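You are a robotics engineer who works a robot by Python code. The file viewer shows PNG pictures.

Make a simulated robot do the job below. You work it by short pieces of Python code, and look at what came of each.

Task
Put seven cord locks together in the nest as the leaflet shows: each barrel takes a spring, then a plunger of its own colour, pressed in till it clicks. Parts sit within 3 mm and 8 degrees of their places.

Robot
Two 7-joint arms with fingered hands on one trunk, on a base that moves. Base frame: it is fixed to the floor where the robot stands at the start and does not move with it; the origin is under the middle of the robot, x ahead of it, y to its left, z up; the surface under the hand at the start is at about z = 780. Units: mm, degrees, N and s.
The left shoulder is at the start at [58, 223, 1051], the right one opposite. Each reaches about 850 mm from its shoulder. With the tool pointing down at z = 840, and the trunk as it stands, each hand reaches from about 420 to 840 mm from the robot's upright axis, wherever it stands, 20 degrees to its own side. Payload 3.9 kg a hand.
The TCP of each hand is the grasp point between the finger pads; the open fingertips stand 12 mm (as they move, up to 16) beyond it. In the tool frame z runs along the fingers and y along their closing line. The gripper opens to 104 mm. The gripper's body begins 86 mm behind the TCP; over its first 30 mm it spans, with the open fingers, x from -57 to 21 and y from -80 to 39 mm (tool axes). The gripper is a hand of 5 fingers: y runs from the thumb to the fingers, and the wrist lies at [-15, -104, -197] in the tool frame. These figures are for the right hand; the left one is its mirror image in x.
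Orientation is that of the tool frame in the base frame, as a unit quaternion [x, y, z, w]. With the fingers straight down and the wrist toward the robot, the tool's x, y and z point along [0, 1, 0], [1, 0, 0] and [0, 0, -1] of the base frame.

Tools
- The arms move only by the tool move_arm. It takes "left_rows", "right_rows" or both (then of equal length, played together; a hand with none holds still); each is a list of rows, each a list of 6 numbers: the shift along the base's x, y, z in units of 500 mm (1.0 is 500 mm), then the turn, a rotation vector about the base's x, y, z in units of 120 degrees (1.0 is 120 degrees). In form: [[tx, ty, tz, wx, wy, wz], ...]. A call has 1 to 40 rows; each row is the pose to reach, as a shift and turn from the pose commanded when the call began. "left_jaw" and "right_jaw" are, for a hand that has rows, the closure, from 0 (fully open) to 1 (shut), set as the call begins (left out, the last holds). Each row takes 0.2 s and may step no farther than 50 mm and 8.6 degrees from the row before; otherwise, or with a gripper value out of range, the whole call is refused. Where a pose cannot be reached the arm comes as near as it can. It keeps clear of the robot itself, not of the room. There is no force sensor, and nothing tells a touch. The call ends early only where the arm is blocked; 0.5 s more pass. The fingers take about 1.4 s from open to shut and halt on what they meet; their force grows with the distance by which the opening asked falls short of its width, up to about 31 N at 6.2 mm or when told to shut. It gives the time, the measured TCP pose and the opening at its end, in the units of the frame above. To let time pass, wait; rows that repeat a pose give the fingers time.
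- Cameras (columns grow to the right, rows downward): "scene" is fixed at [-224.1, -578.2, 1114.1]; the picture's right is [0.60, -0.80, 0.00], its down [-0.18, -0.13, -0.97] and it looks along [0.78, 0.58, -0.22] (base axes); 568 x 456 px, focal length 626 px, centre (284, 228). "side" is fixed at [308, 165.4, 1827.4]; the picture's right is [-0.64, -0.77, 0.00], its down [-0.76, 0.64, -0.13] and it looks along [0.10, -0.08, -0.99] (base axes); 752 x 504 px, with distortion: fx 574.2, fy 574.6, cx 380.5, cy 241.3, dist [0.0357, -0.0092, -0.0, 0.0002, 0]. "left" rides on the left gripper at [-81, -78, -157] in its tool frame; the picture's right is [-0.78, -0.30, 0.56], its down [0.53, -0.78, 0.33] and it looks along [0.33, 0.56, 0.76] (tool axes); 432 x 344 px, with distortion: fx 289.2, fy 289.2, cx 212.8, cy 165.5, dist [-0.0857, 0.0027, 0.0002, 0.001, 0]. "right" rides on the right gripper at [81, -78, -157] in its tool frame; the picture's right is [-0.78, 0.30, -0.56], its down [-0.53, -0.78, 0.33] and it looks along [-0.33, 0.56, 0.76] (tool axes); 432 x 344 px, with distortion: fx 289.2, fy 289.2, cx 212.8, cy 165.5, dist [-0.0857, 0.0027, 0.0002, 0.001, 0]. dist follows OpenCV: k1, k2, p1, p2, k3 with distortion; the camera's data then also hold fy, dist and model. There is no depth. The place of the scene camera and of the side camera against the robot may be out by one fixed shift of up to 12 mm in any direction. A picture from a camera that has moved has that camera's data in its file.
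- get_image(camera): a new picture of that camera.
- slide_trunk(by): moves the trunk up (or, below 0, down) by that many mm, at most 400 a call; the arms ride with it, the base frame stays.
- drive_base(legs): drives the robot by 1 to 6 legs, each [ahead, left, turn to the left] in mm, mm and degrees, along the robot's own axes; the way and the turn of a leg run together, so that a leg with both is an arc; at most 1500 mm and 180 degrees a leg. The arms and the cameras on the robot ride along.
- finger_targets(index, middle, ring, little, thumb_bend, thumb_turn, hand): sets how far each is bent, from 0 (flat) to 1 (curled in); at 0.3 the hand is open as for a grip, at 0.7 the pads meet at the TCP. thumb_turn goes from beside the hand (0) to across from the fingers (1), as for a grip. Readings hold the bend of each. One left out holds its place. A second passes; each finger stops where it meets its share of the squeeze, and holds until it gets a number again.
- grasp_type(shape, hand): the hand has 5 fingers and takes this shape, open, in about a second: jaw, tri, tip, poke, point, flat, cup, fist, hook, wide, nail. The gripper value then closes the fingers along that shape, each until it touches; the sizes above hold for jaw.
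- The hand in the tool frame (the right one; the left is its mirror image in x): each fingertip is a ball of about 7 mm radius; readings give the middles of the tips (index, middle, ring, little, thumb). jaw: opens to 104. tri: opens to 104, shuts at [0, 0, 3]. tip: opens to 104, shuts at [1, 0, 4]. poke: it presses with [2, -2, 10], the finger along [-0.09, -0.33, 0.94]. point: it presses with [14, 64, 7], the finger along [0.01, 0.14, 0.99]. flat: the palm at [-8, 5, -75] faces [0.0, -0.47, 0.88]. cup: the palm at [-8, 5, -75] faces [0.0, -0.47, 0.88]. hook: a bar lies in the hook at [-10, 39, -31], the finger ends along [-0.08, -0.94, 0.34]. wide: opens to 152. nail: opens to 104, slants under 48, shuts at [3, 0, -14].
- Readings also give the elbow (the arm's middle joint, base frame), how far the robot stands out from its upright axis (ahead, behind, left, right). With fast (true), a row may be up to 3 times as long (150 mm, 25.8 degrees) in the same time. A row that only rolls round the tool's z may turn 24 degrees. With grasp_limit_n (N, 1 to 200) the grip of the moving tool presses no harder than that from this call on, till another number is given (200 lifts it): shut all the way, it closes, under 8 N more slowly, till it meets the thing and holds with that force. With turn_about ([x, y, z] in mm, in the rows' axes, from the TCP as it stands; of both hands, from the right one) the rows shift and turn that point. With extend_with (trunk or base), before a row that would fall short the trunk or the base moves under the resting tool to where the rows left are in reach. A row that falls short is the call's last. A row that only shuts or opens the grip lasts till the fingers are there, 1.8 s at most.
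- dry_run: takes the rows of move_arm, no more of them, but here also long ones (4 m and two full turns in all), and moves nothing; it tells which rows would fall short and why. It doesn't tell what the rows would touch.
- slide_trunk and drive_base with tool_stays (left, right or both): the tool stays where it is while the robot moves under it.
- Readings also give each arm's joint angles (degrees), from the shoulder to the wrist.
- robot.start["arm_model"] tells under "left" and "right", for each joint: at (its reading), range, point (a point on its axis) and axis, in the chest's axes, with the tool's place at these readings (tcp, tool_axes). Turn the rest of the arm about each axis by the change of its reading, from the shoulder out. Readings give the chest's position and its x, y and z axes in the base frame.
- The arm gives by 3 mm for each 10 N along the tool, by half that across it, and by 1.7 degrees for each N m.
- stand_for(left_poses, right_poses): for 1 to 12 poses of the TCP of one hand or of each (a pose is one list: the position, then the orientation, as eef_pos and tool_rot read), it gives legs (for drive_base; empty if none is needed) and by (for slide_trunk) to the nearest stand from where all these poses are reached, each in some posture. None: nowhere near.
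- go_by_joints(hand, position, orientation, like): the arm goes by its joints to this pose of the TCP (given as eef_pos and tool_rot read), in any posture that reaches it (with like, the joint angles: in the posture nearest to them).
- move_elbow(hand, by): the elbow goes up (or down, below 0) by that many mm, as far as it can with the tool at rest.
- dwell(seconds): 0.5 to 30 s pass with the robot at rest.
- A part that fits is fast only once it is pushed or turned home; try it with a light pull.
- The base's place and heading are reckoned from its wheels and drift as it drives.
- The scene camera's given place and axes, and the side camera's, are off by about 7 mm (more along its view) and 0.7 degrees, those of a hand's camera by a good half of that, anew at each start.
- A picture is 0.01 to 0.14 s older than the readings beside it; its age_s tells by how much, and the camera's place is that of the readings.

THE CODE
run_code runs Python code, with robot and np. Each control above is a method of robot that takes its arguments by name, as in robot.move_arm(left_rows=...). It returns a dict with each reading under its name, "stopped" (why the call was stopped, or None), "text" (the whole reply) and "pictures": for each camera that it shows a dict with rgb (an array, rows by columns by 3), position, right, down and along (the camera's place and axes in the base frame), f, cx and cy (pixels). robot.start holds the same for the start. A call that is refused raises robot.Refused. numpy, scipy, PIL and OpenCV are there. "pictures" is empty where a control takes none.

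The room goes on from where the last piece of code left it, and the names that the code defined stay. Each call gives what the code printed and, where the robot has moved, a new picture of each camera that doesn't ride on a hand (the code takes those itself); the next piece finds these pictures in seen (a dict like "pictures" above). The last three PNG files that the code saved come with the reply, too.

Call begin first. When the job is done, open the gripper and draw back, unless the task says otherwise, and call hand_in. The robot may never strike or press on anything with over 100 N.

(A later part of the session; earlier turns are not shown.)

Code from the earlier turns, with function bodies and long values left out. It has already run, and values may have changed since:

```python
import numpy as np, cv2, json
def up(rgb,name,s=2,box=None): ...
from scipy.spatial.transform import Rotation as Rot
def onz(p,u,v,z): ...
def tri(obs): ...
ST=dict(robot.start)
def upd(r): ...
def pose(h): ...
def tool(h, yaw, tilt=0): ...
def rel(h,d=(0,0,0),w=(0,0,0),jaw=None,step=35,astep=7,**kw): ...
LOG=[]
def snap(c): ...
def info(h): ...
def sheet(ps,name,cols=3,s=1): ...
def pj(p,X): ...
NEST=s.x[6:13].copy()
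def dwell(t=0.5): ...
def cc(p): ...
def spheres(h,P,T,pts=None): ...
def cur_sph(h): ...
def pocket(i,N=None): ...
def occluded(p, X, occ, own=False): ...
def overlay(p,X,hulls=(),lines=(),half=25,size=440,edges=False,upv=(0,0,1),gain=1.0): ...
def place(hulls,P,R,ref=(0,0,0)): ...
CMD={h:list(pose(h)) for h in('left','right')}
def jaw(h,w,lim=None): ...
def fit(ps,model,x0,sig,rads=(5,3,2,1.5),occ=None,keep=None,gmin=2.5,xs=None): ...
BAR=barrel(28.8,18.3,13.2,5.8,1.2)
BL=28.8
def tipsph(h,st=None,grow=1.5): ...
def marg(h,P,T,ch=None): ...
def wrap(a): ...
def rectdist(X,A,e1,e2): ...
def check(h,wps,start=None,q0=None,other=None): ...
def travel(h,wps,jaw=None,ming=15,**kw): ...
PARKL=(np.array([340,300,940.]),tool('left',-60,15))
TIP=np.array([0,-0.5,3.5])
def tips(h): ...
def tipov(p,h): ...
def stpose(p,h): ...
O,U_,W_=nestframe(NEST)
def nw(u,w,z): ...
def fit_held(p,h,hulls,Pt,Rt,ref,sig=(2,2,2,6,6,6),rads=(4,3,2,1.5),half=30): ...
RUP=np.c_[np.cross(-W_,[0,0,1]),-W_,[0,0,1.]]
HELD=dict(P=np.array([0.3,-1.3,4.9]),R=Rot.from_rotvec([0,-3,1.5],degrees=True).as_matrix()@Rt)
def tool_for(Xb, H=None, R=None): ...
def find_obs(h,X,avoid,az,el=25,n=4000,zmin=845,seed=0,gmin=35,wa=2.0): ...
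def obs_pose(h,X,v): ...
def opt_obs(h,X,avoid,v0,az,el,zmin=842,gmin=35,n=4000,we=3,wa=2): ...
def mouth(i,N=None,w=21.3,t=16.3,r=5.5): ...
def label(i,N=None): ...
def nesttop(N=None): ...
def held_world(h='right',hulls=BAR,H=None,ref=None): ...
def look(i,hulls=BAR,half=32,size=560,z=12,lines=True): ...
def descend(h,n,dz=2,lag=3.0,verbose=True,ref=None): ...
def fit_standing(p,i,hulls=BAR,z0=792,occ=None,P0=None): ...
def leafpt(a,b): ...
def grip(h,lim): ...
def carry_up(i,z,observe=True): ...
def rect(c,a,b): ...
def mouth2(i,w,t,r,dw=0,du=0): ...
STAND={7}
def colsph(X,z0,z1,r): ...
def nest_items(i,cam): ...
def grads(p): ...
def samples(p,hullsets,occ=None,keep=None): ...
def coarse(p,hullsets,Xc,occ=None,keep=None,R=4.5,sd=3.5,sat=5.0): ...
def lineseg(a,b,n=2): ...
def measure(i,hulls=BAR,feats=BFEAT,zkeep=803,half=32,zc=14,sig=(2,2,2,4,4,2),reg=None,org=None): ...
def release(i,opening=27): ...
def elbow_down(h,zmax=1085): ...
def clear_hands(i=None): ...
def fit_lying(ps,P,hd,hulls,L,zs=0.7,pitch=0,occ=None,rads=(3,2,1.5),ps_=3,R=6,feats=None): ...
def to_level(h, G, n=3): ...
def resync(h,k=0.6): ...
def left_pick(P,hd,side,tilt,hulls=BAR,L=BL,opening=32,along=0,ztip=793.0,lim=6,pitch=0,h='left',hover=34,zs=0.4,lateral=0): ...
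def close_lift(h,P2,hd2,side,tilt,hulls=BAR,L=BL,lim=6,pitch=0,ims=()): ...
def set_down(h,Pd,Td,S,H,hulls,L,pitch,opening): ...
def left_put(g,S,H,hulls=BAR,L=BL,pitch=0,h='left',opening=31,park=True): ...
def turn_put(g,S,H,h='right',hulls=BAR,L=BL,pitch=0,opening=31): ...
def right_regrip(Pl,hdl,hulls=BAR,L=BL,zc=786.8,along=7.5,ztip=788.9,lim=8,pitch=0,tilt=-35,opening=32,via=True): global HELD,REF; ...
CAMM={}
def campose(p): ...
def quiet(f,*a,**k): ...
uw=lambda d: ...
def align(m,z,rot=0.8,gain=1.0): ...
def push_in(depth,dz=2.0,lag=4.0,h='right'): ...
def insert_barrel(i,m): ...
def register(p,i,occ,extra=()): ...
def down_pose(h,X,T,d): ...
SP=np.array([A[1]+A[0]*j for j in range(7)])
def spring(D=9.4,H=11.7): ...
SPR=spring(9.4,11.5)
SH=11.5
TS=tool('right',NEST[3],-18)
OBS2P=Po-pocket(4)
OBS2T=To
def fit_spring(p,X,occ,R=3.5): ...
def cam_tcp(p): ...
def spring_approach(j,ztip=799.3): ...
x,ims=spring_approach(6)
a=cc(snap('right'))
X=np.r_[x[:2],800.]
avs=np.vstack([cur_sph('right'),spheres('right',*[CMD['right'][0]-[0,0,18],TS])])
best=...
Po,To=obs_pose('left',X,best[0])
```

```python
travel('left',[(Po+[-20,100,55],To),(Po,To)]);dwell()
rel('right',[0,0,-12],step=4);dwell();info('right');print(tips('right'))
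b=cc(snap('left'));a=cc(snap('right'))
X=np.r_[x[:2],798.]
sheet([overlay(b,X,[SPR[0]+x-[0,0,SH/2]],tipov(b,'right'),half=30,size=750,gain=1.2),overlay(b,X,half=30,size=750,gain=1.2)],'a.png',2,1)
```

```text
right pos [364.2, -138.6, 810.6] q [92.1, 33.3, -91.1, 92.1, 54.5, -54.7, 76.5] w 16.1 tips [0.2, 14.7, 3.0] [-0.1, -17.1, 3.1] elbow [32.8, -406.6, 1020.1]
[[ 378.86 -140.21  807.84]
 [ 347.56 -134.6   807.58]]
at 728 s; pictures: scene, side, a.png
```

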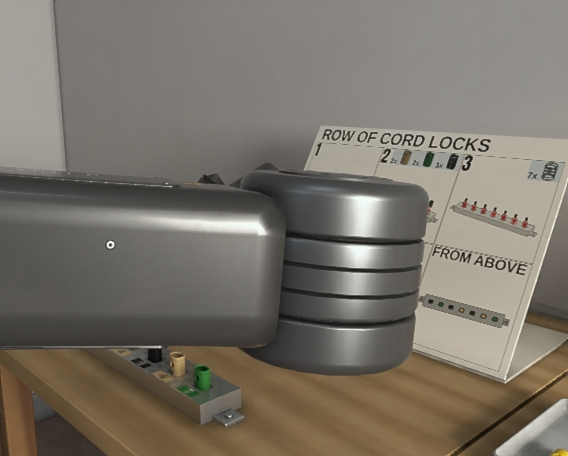

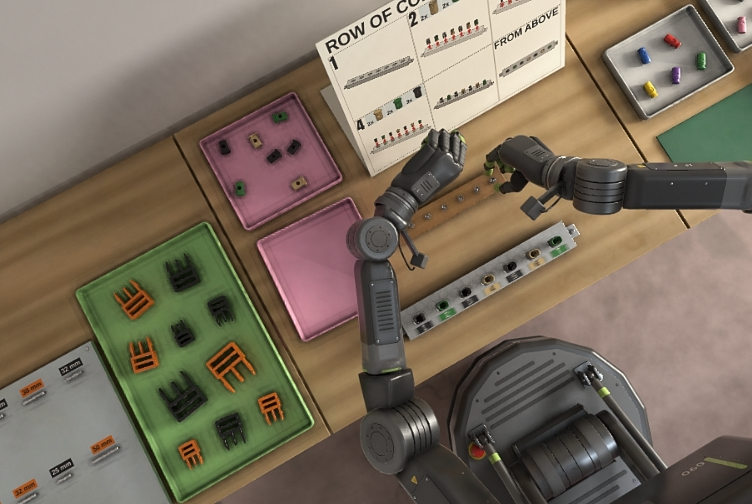

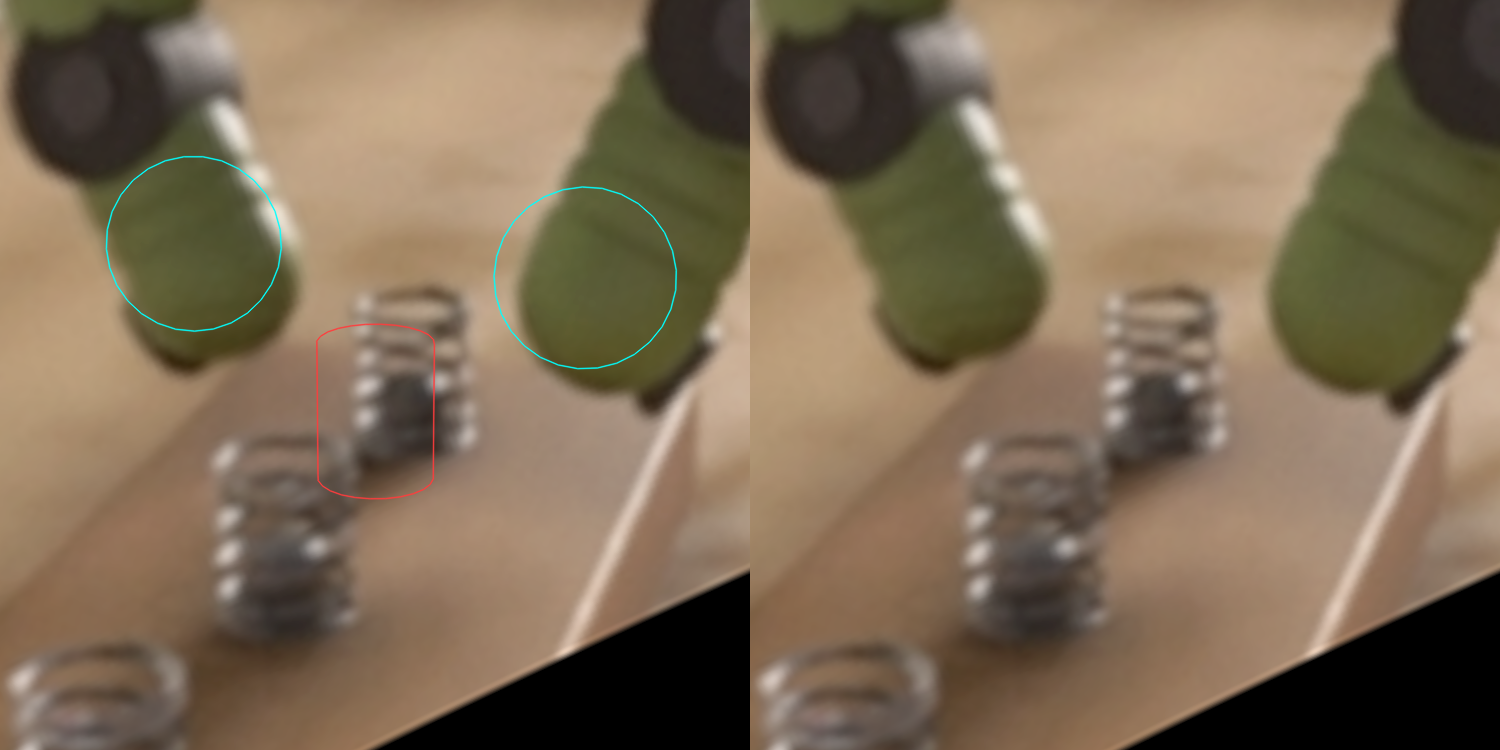

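```python
SP[:,2]=797.7
jaw('right',14,8);dwell()
rel('right',[0,0,-3.5],step=2);dwell();info('right');print(tips('right'),CMD['right'][0])
a=cc(snap('right'));x,q,im=fit_spring(a,SP[6],tipsph('right',grow=1));G=np.r_[x[:2],802.2]-TS@TIP;print(x,uw(G-cam_tcp(a)),q)
b=cc(snap('left'))
sheet([cv2.resize(im,(750,750)),overlay(b,X,half=30,size=750,gain=1.2)],'a.png',2,1)
```

```text
right pos [363.3, -137.8, 806.9] q [91.7, 33.2, -91.1, 92.0, 54.2, -54.5, 76.6] w 14.3 tips [0.8, 14.1, 3.9] [0.3, -15.2, 2.7] elbow [31.8, -406.8, 1018.2]
[[ 377.53 -138.47  803.47]
 [ 348.57 -133.9   804.39]] [ 364.43 -137.3   805.92]
[ 363.5  -137.47  797.7 ] [1.1 0.1 0.3] {'n': 21, 'med': 0.15, 'sd': array([0.25, 0.21, 0.2 ])}
at 731 s; pictures: scene, side, a.png
```

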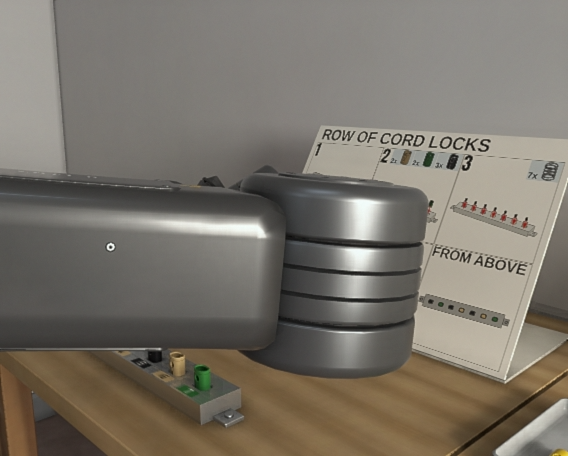

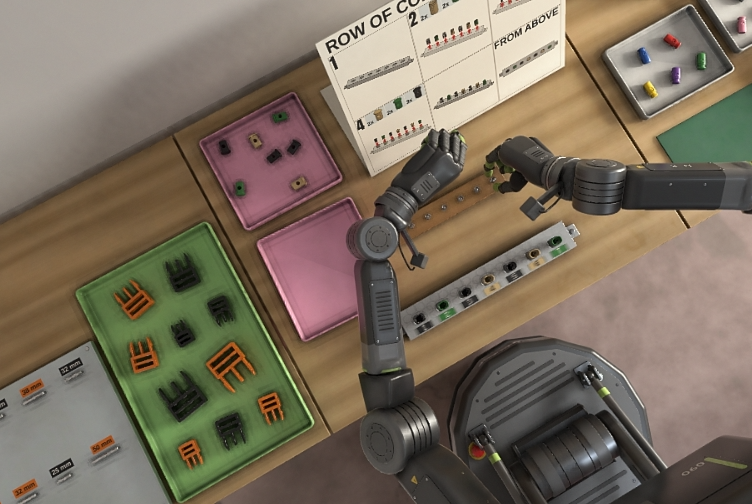

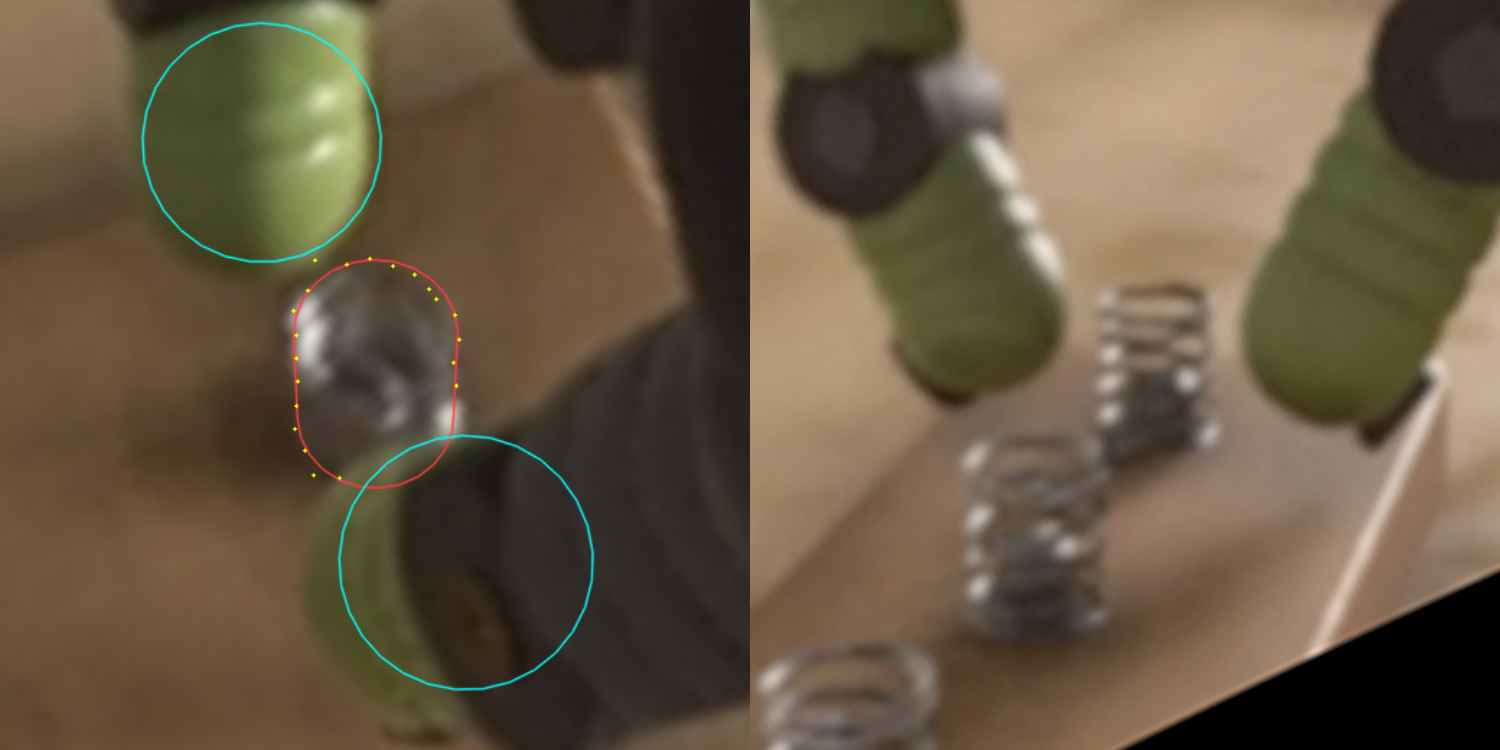

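```python
rel('right',U_*1.3+[0,0,-0.3]);dwell()
grip('right',5);info('right');a=cc(snap('right'));b=cc(snap('left'))
ims=[overlay(a,x,half=22,size=520,gain=1.2,upv=W_),overlay(b,X,half=22,size=520,gain=1.2)]
rel('right',[0,0,10],step=2);dwell();info('right');a=cc(snap('right'));b=cc(snap('left'))
ims+=[overlay(a,x+[0,0,10],half=22,size=520,gain=1.2,upv=W_),overlay(b,X+[0,0,6],half=22,size=520,gain=1.2)]
sheet(ims,'a.png',2,1.2)
```

```text
right pos [363.2, -138.2, 805.0] q [91.7, 33.4, -91.1, 92.1, 54.2, -54.5, 76.5] w 5.4 tips [0.8, 10.0, 4.6] [-0.1, -9.8, 3.5] elbow [32.8, -407.6, 1018.9]
right pos [363.6, -139.4, 815.1] q [92.5, 33.5, -90.5, 92.4, 55.2, -55.4, 76.0] w 3.7 tips [1.9, 9.9, 4.0] [-0.1, -9.8, 3.5] elbow [33.0, -408.0, 1028.9]
at 736 s; pictures: scene, side, a.png
```

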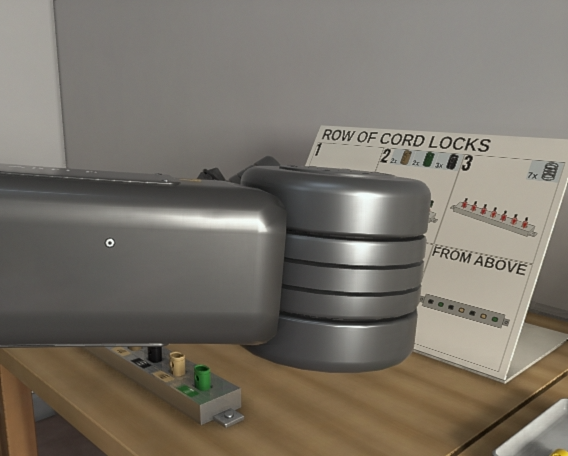

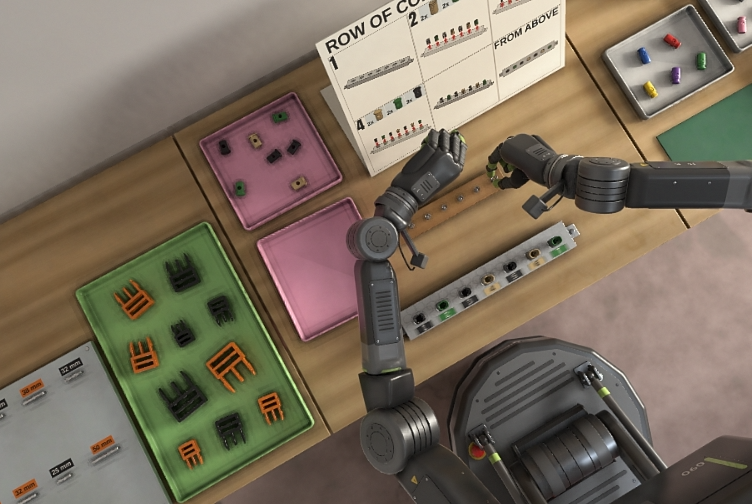

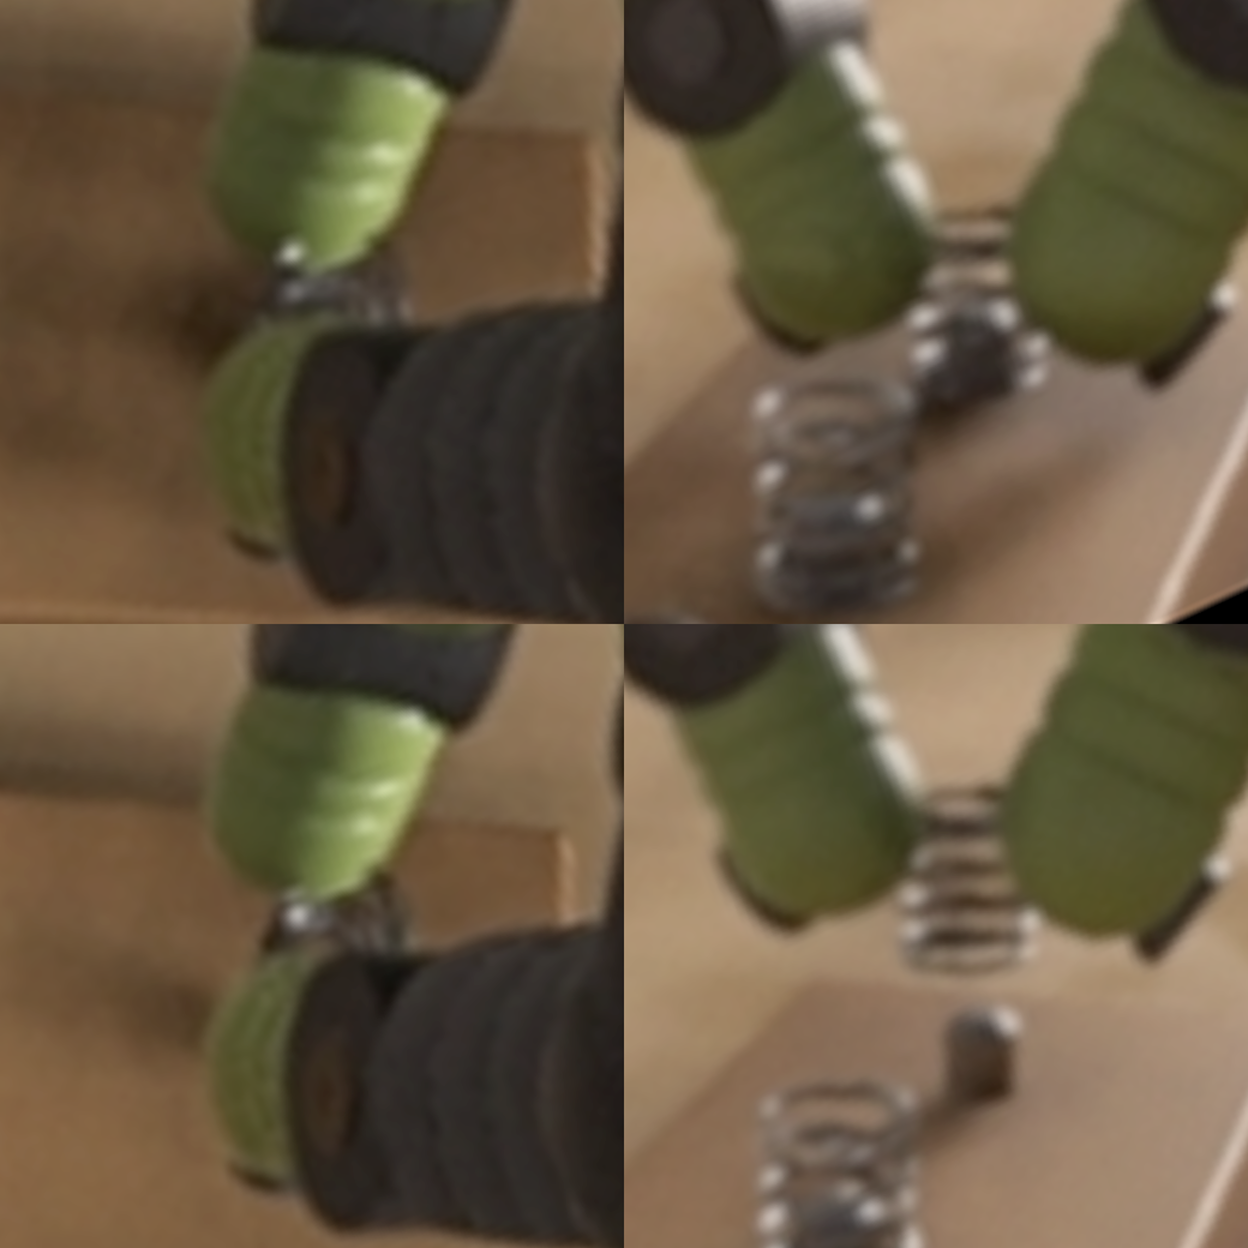

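```python
BZ=792.3;BTOP=BZ+BL
def bar_at(i): 
    X=pocket(i).copy();X[2]=BZ;return place(BAR,X,RUP)[0]
def btop(i):
    X=pocket(i).copy();X[2]=BTOP;return X
def reg_barrel(p,i,occ,zmax=830):
    # first the nest, then a small further shift on the barrel's own outline
    r,x,q,its=register(p,i,occ)
    H=bar_at(i);n=btop(i)-p['position'];n/=np.linalg.norm(n);e1=np.cross(n,[0,0,1]);e1/=np.linalg.norm(e1);e2=np.cross(e1,n);B=np.c_[e1,e2]
    o2=np.vstack([occ]+[colsph(pocket(j),806,814,9.5) for j in STAND if np.linalg.norm(pocket(j)-p['position'])<np.linalg.norm(pocket(i)-p['position'])-20])
    kp=lambda X,k:(X[:,2]>807)&(X[:,2]<zmax)
    d=coarse(r,[[H]],btop(i),o2,kp,R=2.1,sd=1.5);pp=dict(r)
    y,q2=fit([pp],lambda y,k:[H+B@y],np.zeros(2),[0.8,0.6],rads=(1.5,1.2),occ=o2,keep=kp,gmin=1.5,xs=B.T@d)
    r=dict(r);r['position']=r['position']-B@y;r['Eb']=pp.get('E')
    return r,np.r_[x[:2],y],dict(n=(q['n'],q2['n']),med=q2['med']),[H[cv2.convexHull(pj(r,H).astype(np.float32),returnPoints=False)[:,0]]]+its
def measure_spring(i):
    raw=[cc(snap(c)) for c in('right','left')];P_,T_=campose(raw[0]);Pp=P_+T_@HELD['P']
    fing=tipsph('right',grow=1.5);occ=np.vstack([fing,np.r_[Pp,7.5]]);ps=[];L=[]
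    for p0 in raw:
        p,x,q,its=reg_barrel(p0,i,occ);ps.append(p);L.append(its);print(p['cam'],x,q,end=' | ')
    sh=ps[0]['position']-raw[0]['position'];Pp=Pp+sh
    kp=lambda X,k:(X[:,2]<Pp[2]-2.0) if k==1 else ~occluded(ps[0],X,tipsph('right',grow=0.5)+np.r_[sh,0])
    H=lambda P,w:place(SPR,P,Rot.from_rotvec([w[0],w[1],0],degrees=True).as_matrix(),(0,0,SH/2))
    d=coarse(ps[1],[H(Pp,(0,0))],Pp,None,lambda X,k:kp(X,1),R=2.7,sd=2)
    pp=[dict(p) for p in ps];Pp=Pp+d
    x,q=fit(pp,lambda x,k:H(x[:3],x[3:5]),np.r_[Pp,0,0],[0.7,0.7,0.7,2,2],rads=(1.5,1.2),keep=kp,gmin=1.5)
    Hs=H(x[:3],x[3:5]);bot=Hs[0][:24].mean(0);d=bot-btop(i)
    print('\n bottom u %.1f w %.1f z %.1f'%(d@U_,d@W_,d[2]),x[3:],q['n'],q['med'])
    ims=[overlay(pp[k],btop(i)+[0,0,3],Hs,L[k][:1],half=20,size=560,gain=1.4,edges=True,upv=W_ if k==0 else (0,0,1)) for k in(0,1)]
    return dict(d=d,bot=bot,ims=ims,ps=ps,w=np.zeros(3),P=pose('right')[0])
def spring_held(xw,pic):
    global HELD
    P_,T_=campose(pic);Pt=T_.T@(xw-P_);Pt[1]=-0.3;HELD=dict(P=Pt,R=T_.T);print('held at',Pt)
spring_held(x,LOG[-4])
def carry_spring(i,z=6):
    Pi=btop(i)+[0,0,z+SH/2]-TS@HELD['P'];P_=CMD['right'][0].copy();P_[2]=Pi[2]+14
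    travel('right',[(P_,TS),(Pi+[0,0,14],TS),(Pi,TS)],step=20)
    Po=pocket(i)+OBS2P;travel('left',[(Po+[0,90,50],OBS2T),(Po,OBS2T)]);dwell()
travel('left',[(CMD['left'][0]+[-40,110,60],CMD['left'][1]),(pocket(7)+OBS2P+[20,160,70],OBS2T)])
carry_spring(7);m=measure_spring(7);sheet(m['ims'],'a.png',2,1.4)
```

```text
held at [-0.93 -0.3   8.21]
Traceback (most recent call last):
  File "code80", line 41, in <module>
    carry_spring(7);m=measure_spring(7);sheet(m['ims'],'a.png',2,1.4)
    ~~~~~~~~~~~~^^^
  File "code80", line 39, in carry_spring
    Po=pocket(i)+OBS2P;travel('left',[(Po+[0,90,50],OBS2T),(Po,OBS2T)]);dwell()
                       ~~~~~~^^^^^^^^^^^^^^^^^^^^^^^^^^^^^^^^^^^^^^^^^^
  File "code24", line 20, in travel
    if c['hand']<ming or c['leaf']<20 or c['low']<28 or c['ikerr']>6: raise RuntimeError('path check '+str(c))
                                                                      ^^^^^^^^^^^^^^^^^^^^^^^^^^^^^^^^^^^^^^^^
RuntimeError: path check {'hand': 33, 'leaf': 156, 'low': 24, 'marg': 46, 'ikerr': 0, 'cam': 983}
at 741 s; pictures: scene, side
```

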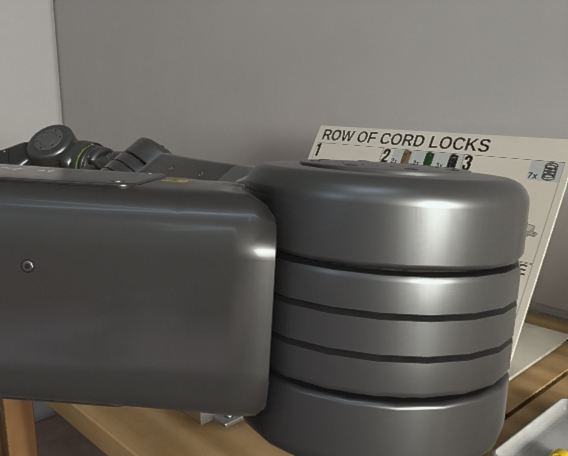

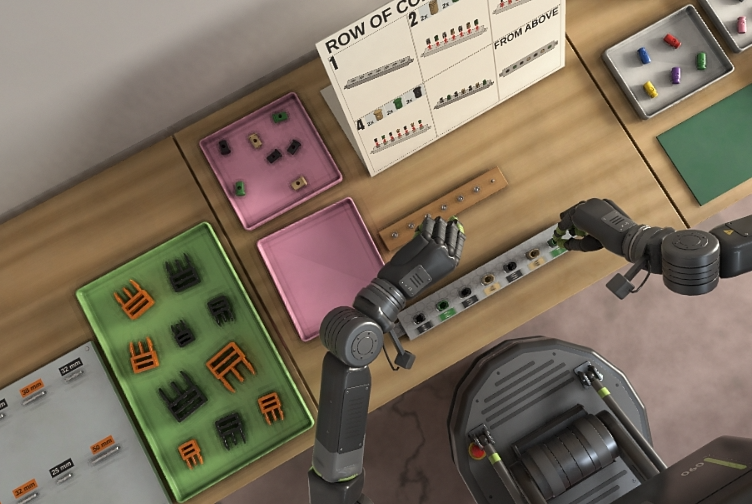

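```python
info('left')
def elbow_to(h,z):
    if abs(ST[h+'_elbow'][2]-z)>25:
        upd(robot.move_elbow(hand=h,by=float(z-ST[h+'_elbow'][2])));CMD[h]=list(pose(h))
elbow_to('left',1040);info('left')
Po=pocket(7)+OBS2P;print(travel('left',[(Po+[0,90,50],OBS2T),(Po,OBS2T)]));dwell();info('left');info('right')
m=measure_spring(7);sheet(m['ims'],'a.png',2,1.4)
```

```text
left pos [352.0, 16.7, 939.0] q [62.9, 44.3, -44.5, 95.6, 118.5, -43.7, -84.1] w 27.9 tips [0.1, 22.8, 3.7] [-0.1, -23.6, 4.6] elbow [96.6, 422.3, 925.2]
left pos [351.7, 16.8, 938.9] q [90.4, 52.9, -85.8, 95.4, 159.9, -29.1, -112.3] w 27.9 tips [0.1, 22.8, 3.7] [-0.1, -23.6, 4.6] elbow [108.6, 452.5, 1024.4]
{'hand': 33, 'leaf': 156, 'low': 71, 'marg': 19, 'ikerr': 0, 'cam': 997}
left pos [329.4, -150.4, 872.1] q [79.4, 28.7, -81.0, 88.4, 132.4, -14.8, -94.9] w 27.9 tips [0.1, 22.8, 3.7] [-0.1, -23.6, 4.6] elbow [156.5, 331.2, 956.7]
right pos [207.3, -145.9, 842.5] q [94.6, 50.9, -91.1, 129.0, 48.5, -67.6, 93.0] w 0.0 tips [0.5, 6.3, 4.0] [-0.5, -5.4, 3.1] elbow [-41.4, -474.1, 1038.5]
right [-0.    0.   -0.03  0.  ] {'n': (171, 7), 'med': 0.22} | left [ 4.08  1.08 -1.95  0.44] {'n': (48, 26), 'med': 0.21} | 
 bottom u -0.5 w -1.3 z 5.2 [ 0.   -0.01] 13 0.18
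at 745 s; pictures: scene, side, a.png
```

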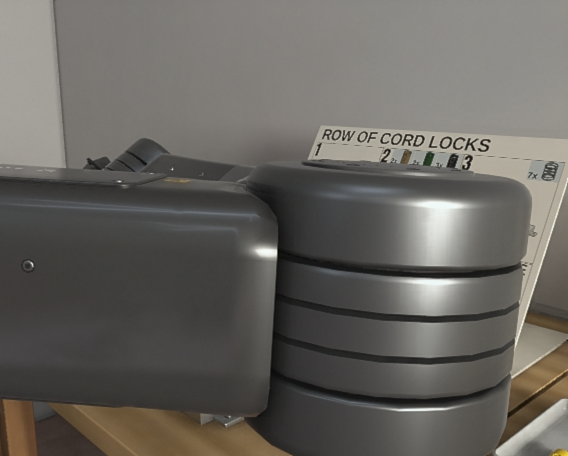

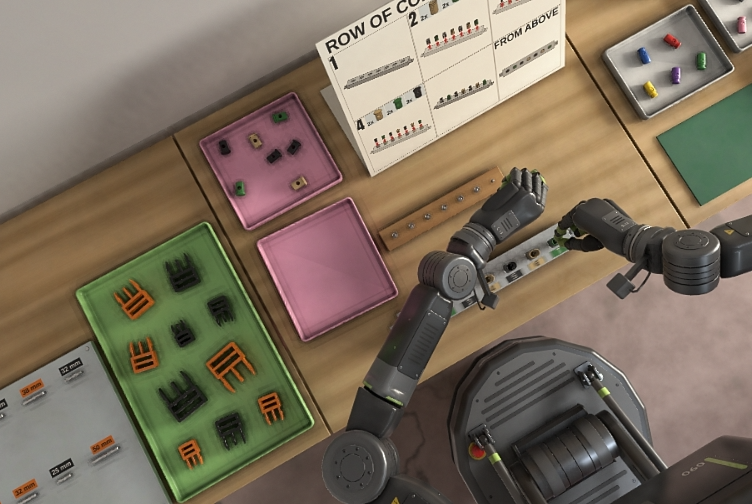

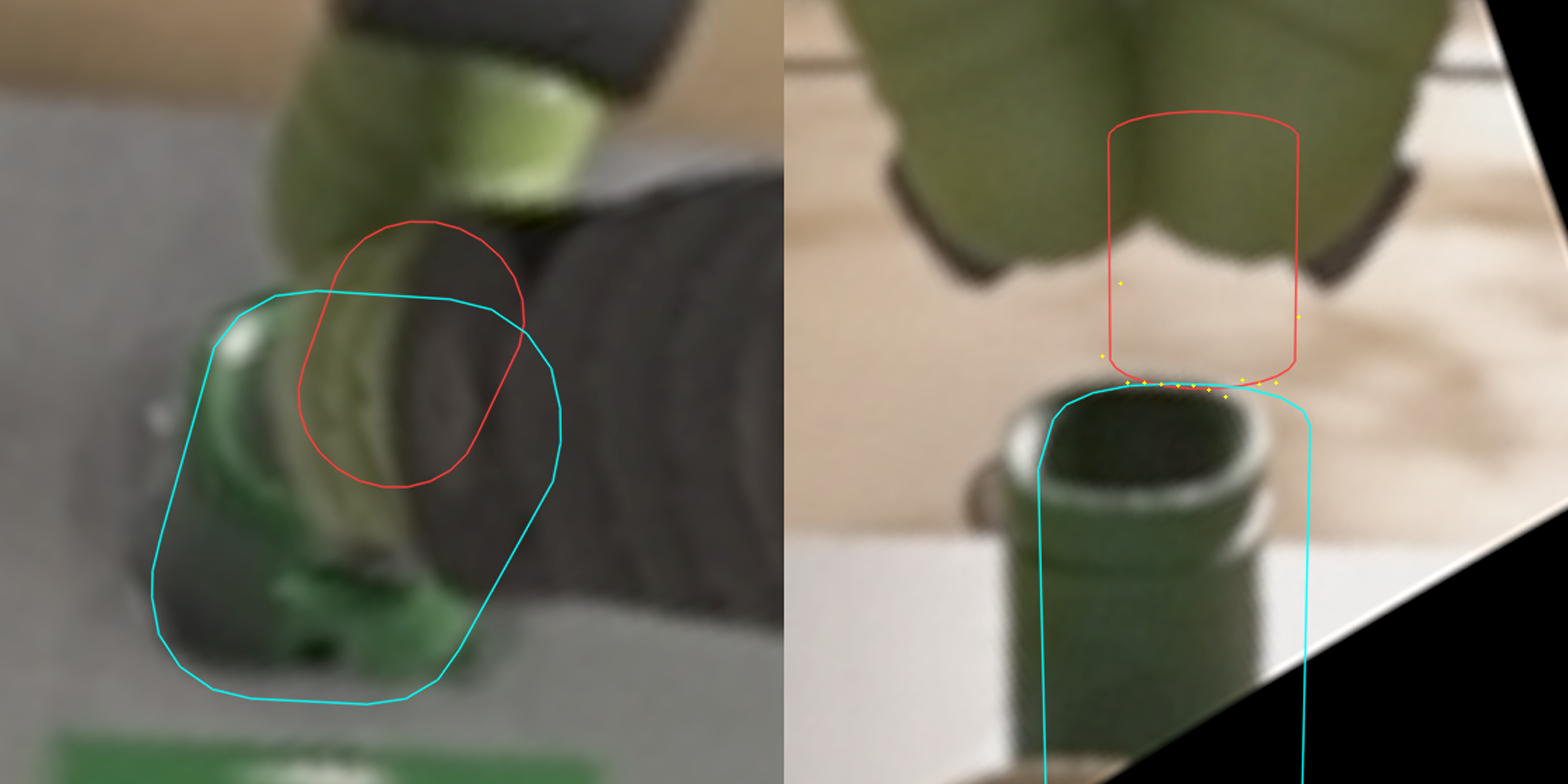

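```python
travel('left',[(CMD['left'][0]+[0,100,55],CMD['left'][1]),PARKL])
travel('right',[(CMD['right'][0]+[0,0,70],CMD['right'][1]),(np.array([300,-250,930]),tool('right',30,-5))],jaw=1-30/104);dwell()
a=cc(snap('right'));s_=snap('side');c_=snap('scene')
up(a['rgb'],'a.png',3);up(s_['rgb'],'b.png',4,(360,130,700,400));up(c_['rgb'],'c.png',3,(0,200,568,456))
```

```text
at 753 s; pictures: scene, side, a.png, b.png, c.png
```

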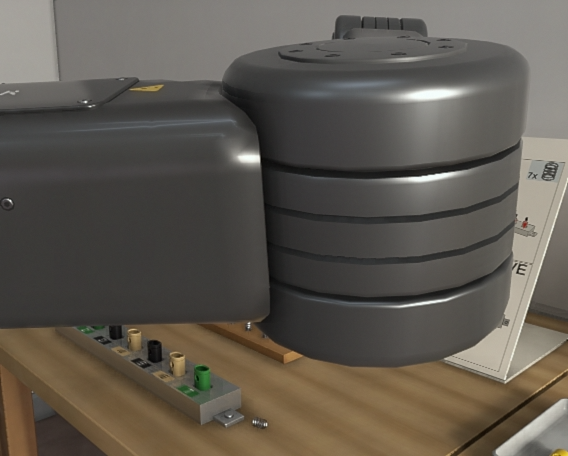

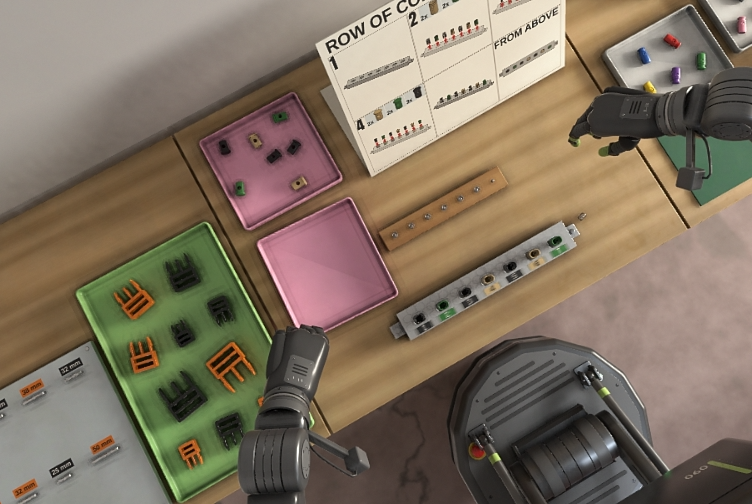

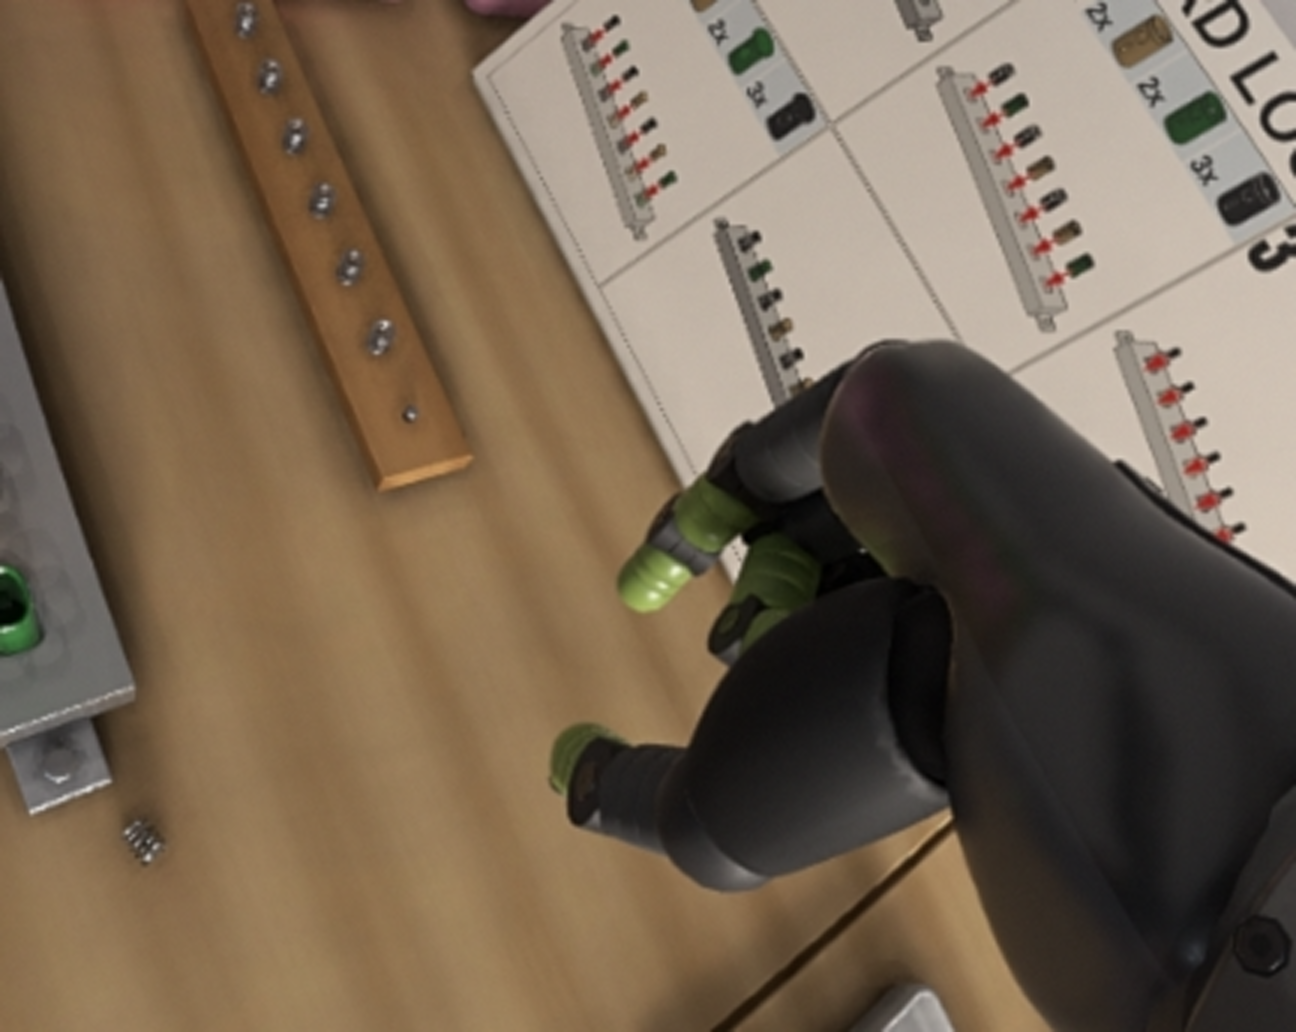

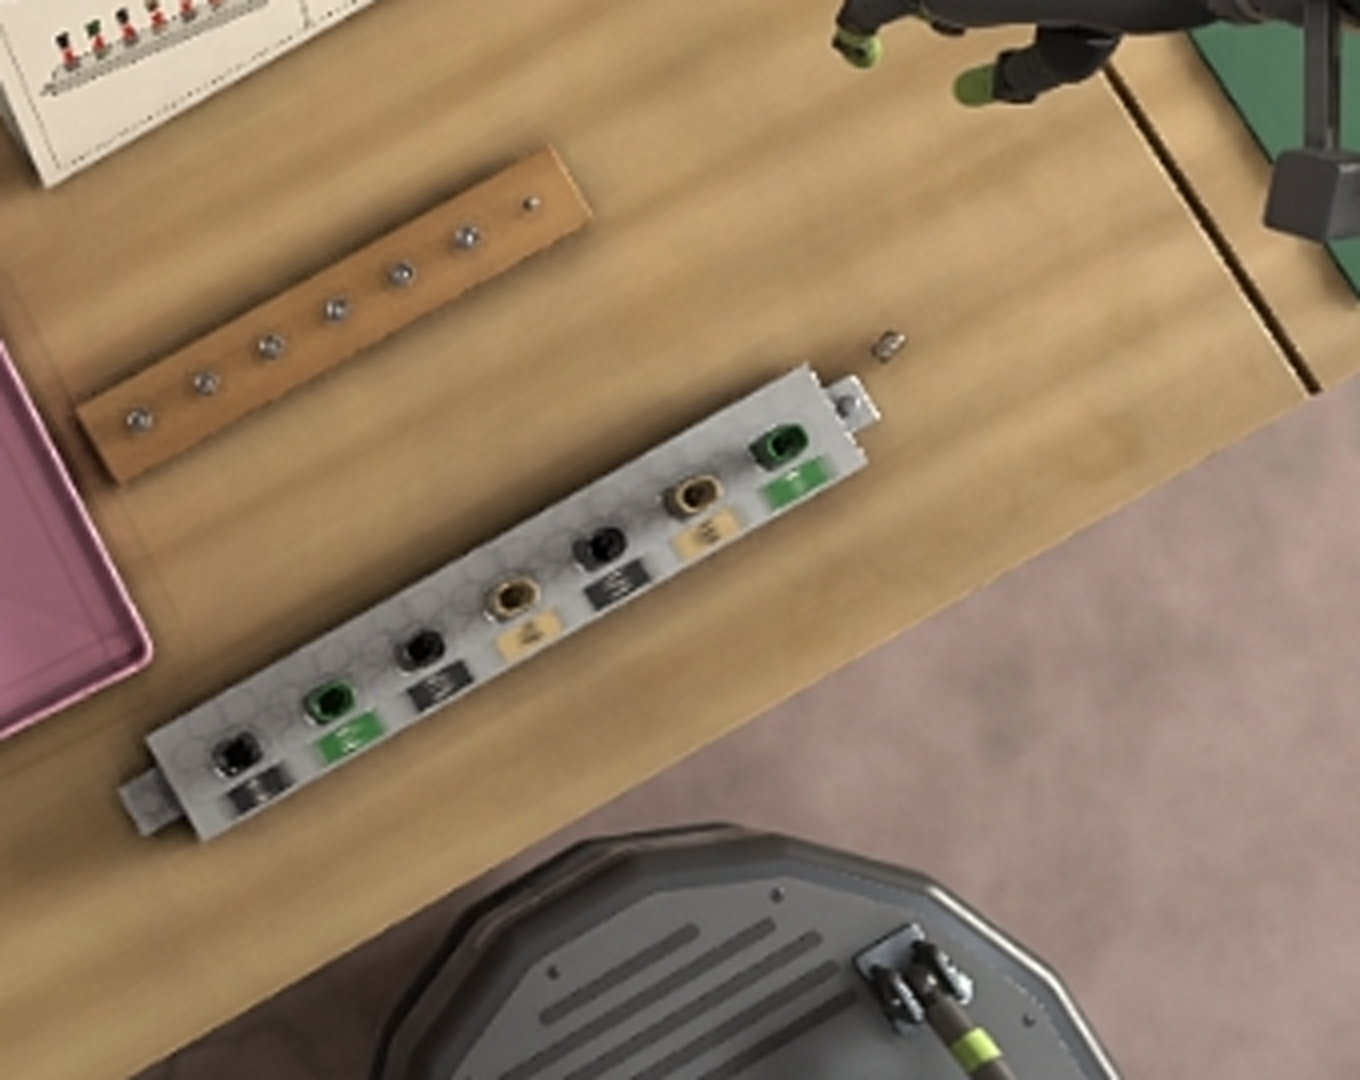

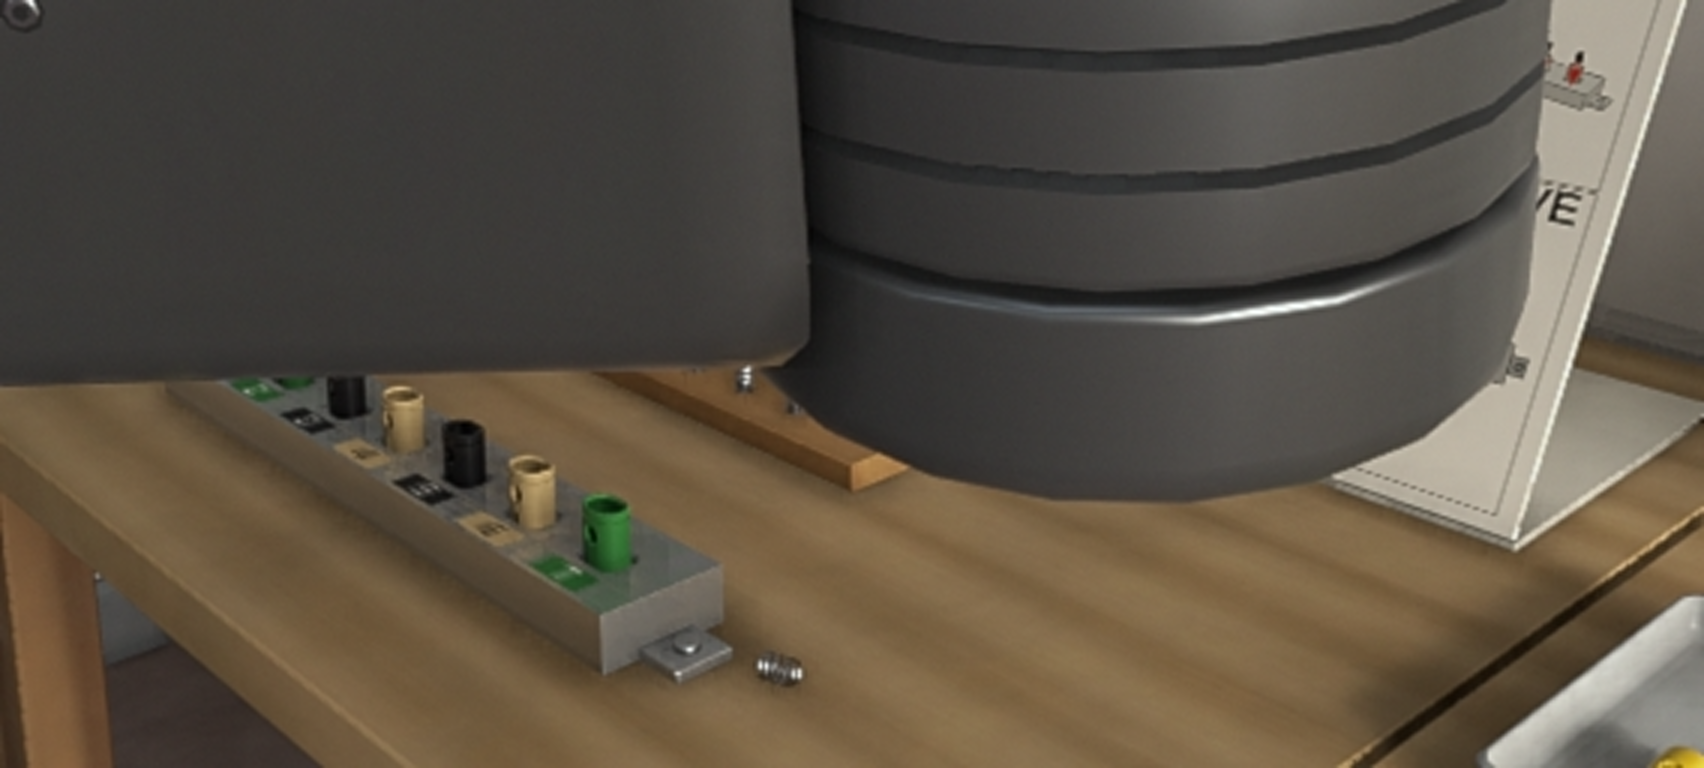

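```python
Xs,r_=tri([(a,143/3-0.33,842/3-0.33)]+[(cc(p),*pj(cc(p),onz(a,143/3-0.33,842/3-0.33,784.6))[0]) for p in [LOG[-6]] if p['cam'] in('left','right')]) if False else (onz(a,143/3-0.33,842/3-0.33,784.6),0)
print('loose spring',Xs)
def shape(h,s):
    r=upd(robot.grasp_type(shape=s,hand=h));return r
T=tool('right',NEST[3],0);P=nw(60,70,880)
travel('right',[(P,T)])
X=P+[0,0,8]
best=None
for v0 in([-113,42,-34,384,50,170],[-120,65,-30,370,60,190]):
    v,b_=opt_obs('left',X,cur_sph('right'),v0,80,3,zmin=850,gmin=35,n=2500,wa=2,we=4)
    if best is None or b_[0]<best[1][0]:best=(v,b_)
print(best);Po,To=obs_pose('left',X,best[0])
print(travel('left',[(Po+[0,90,40],To),(Po,To)]))
ims=[]
for s_,ws in(('nail',(24,10)),('tri',(14,))):
    shape('right',s_)
    for w in ws:
        jaw('right',w,8);dwell(1);print(s_,w,ST['right_width'],ST['right_fingertips'])
        b=cc(snap('left'));a=cc(snap('right'))
        ims+=[overlay(b,X,half=40,size=560,gain=1.3),overlay(a,P+[0,0,5],half=40,size=560,gain=1.3,upv=W_)]
sheet(ims[0::2]+ims[1::2],'a.png',3,1)
```

```text
loose spring [ 208.37 -222.32  784.6 ]
(array([-125.25,   50.52,  -39.78,  374.56,   45.54,  179.11]), (np.float64(203.6627929889272), np.float64(80.21572336115325), np.float64(9.031173485564807)))
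{'hand': 35, 'leaf': 121, 'low': 47, 'marg': 24, 'ikerr': 0, 'cam': 967}
nail 24 23.2 [[3.9, 19.1, -13.5], [-9.6, -4.7, -47.3], [-24.5, -6.8, -54.8], [-37.0, -8.4, -61.3], [2.3, -20.4, -14.2]]
nail 10 9.7 [[3.0, 12.0, -12.9], [-9.6, -4.7, -47.3], [-24.5, -6.8, -54.8], [-35.7, -7.7, -62.5], [2.9, -13.8, -16.1]]
tri 14 14.7 [[9.0, 14.5, 3.8], [-9.6, 12.7, 4.1], [-24.9, -7.1, -54.8], [-36.0, -8.2, -61.8], [0.0, -15.3, 3.0]]
at 768 s; pictures: scene, side, a.png
```

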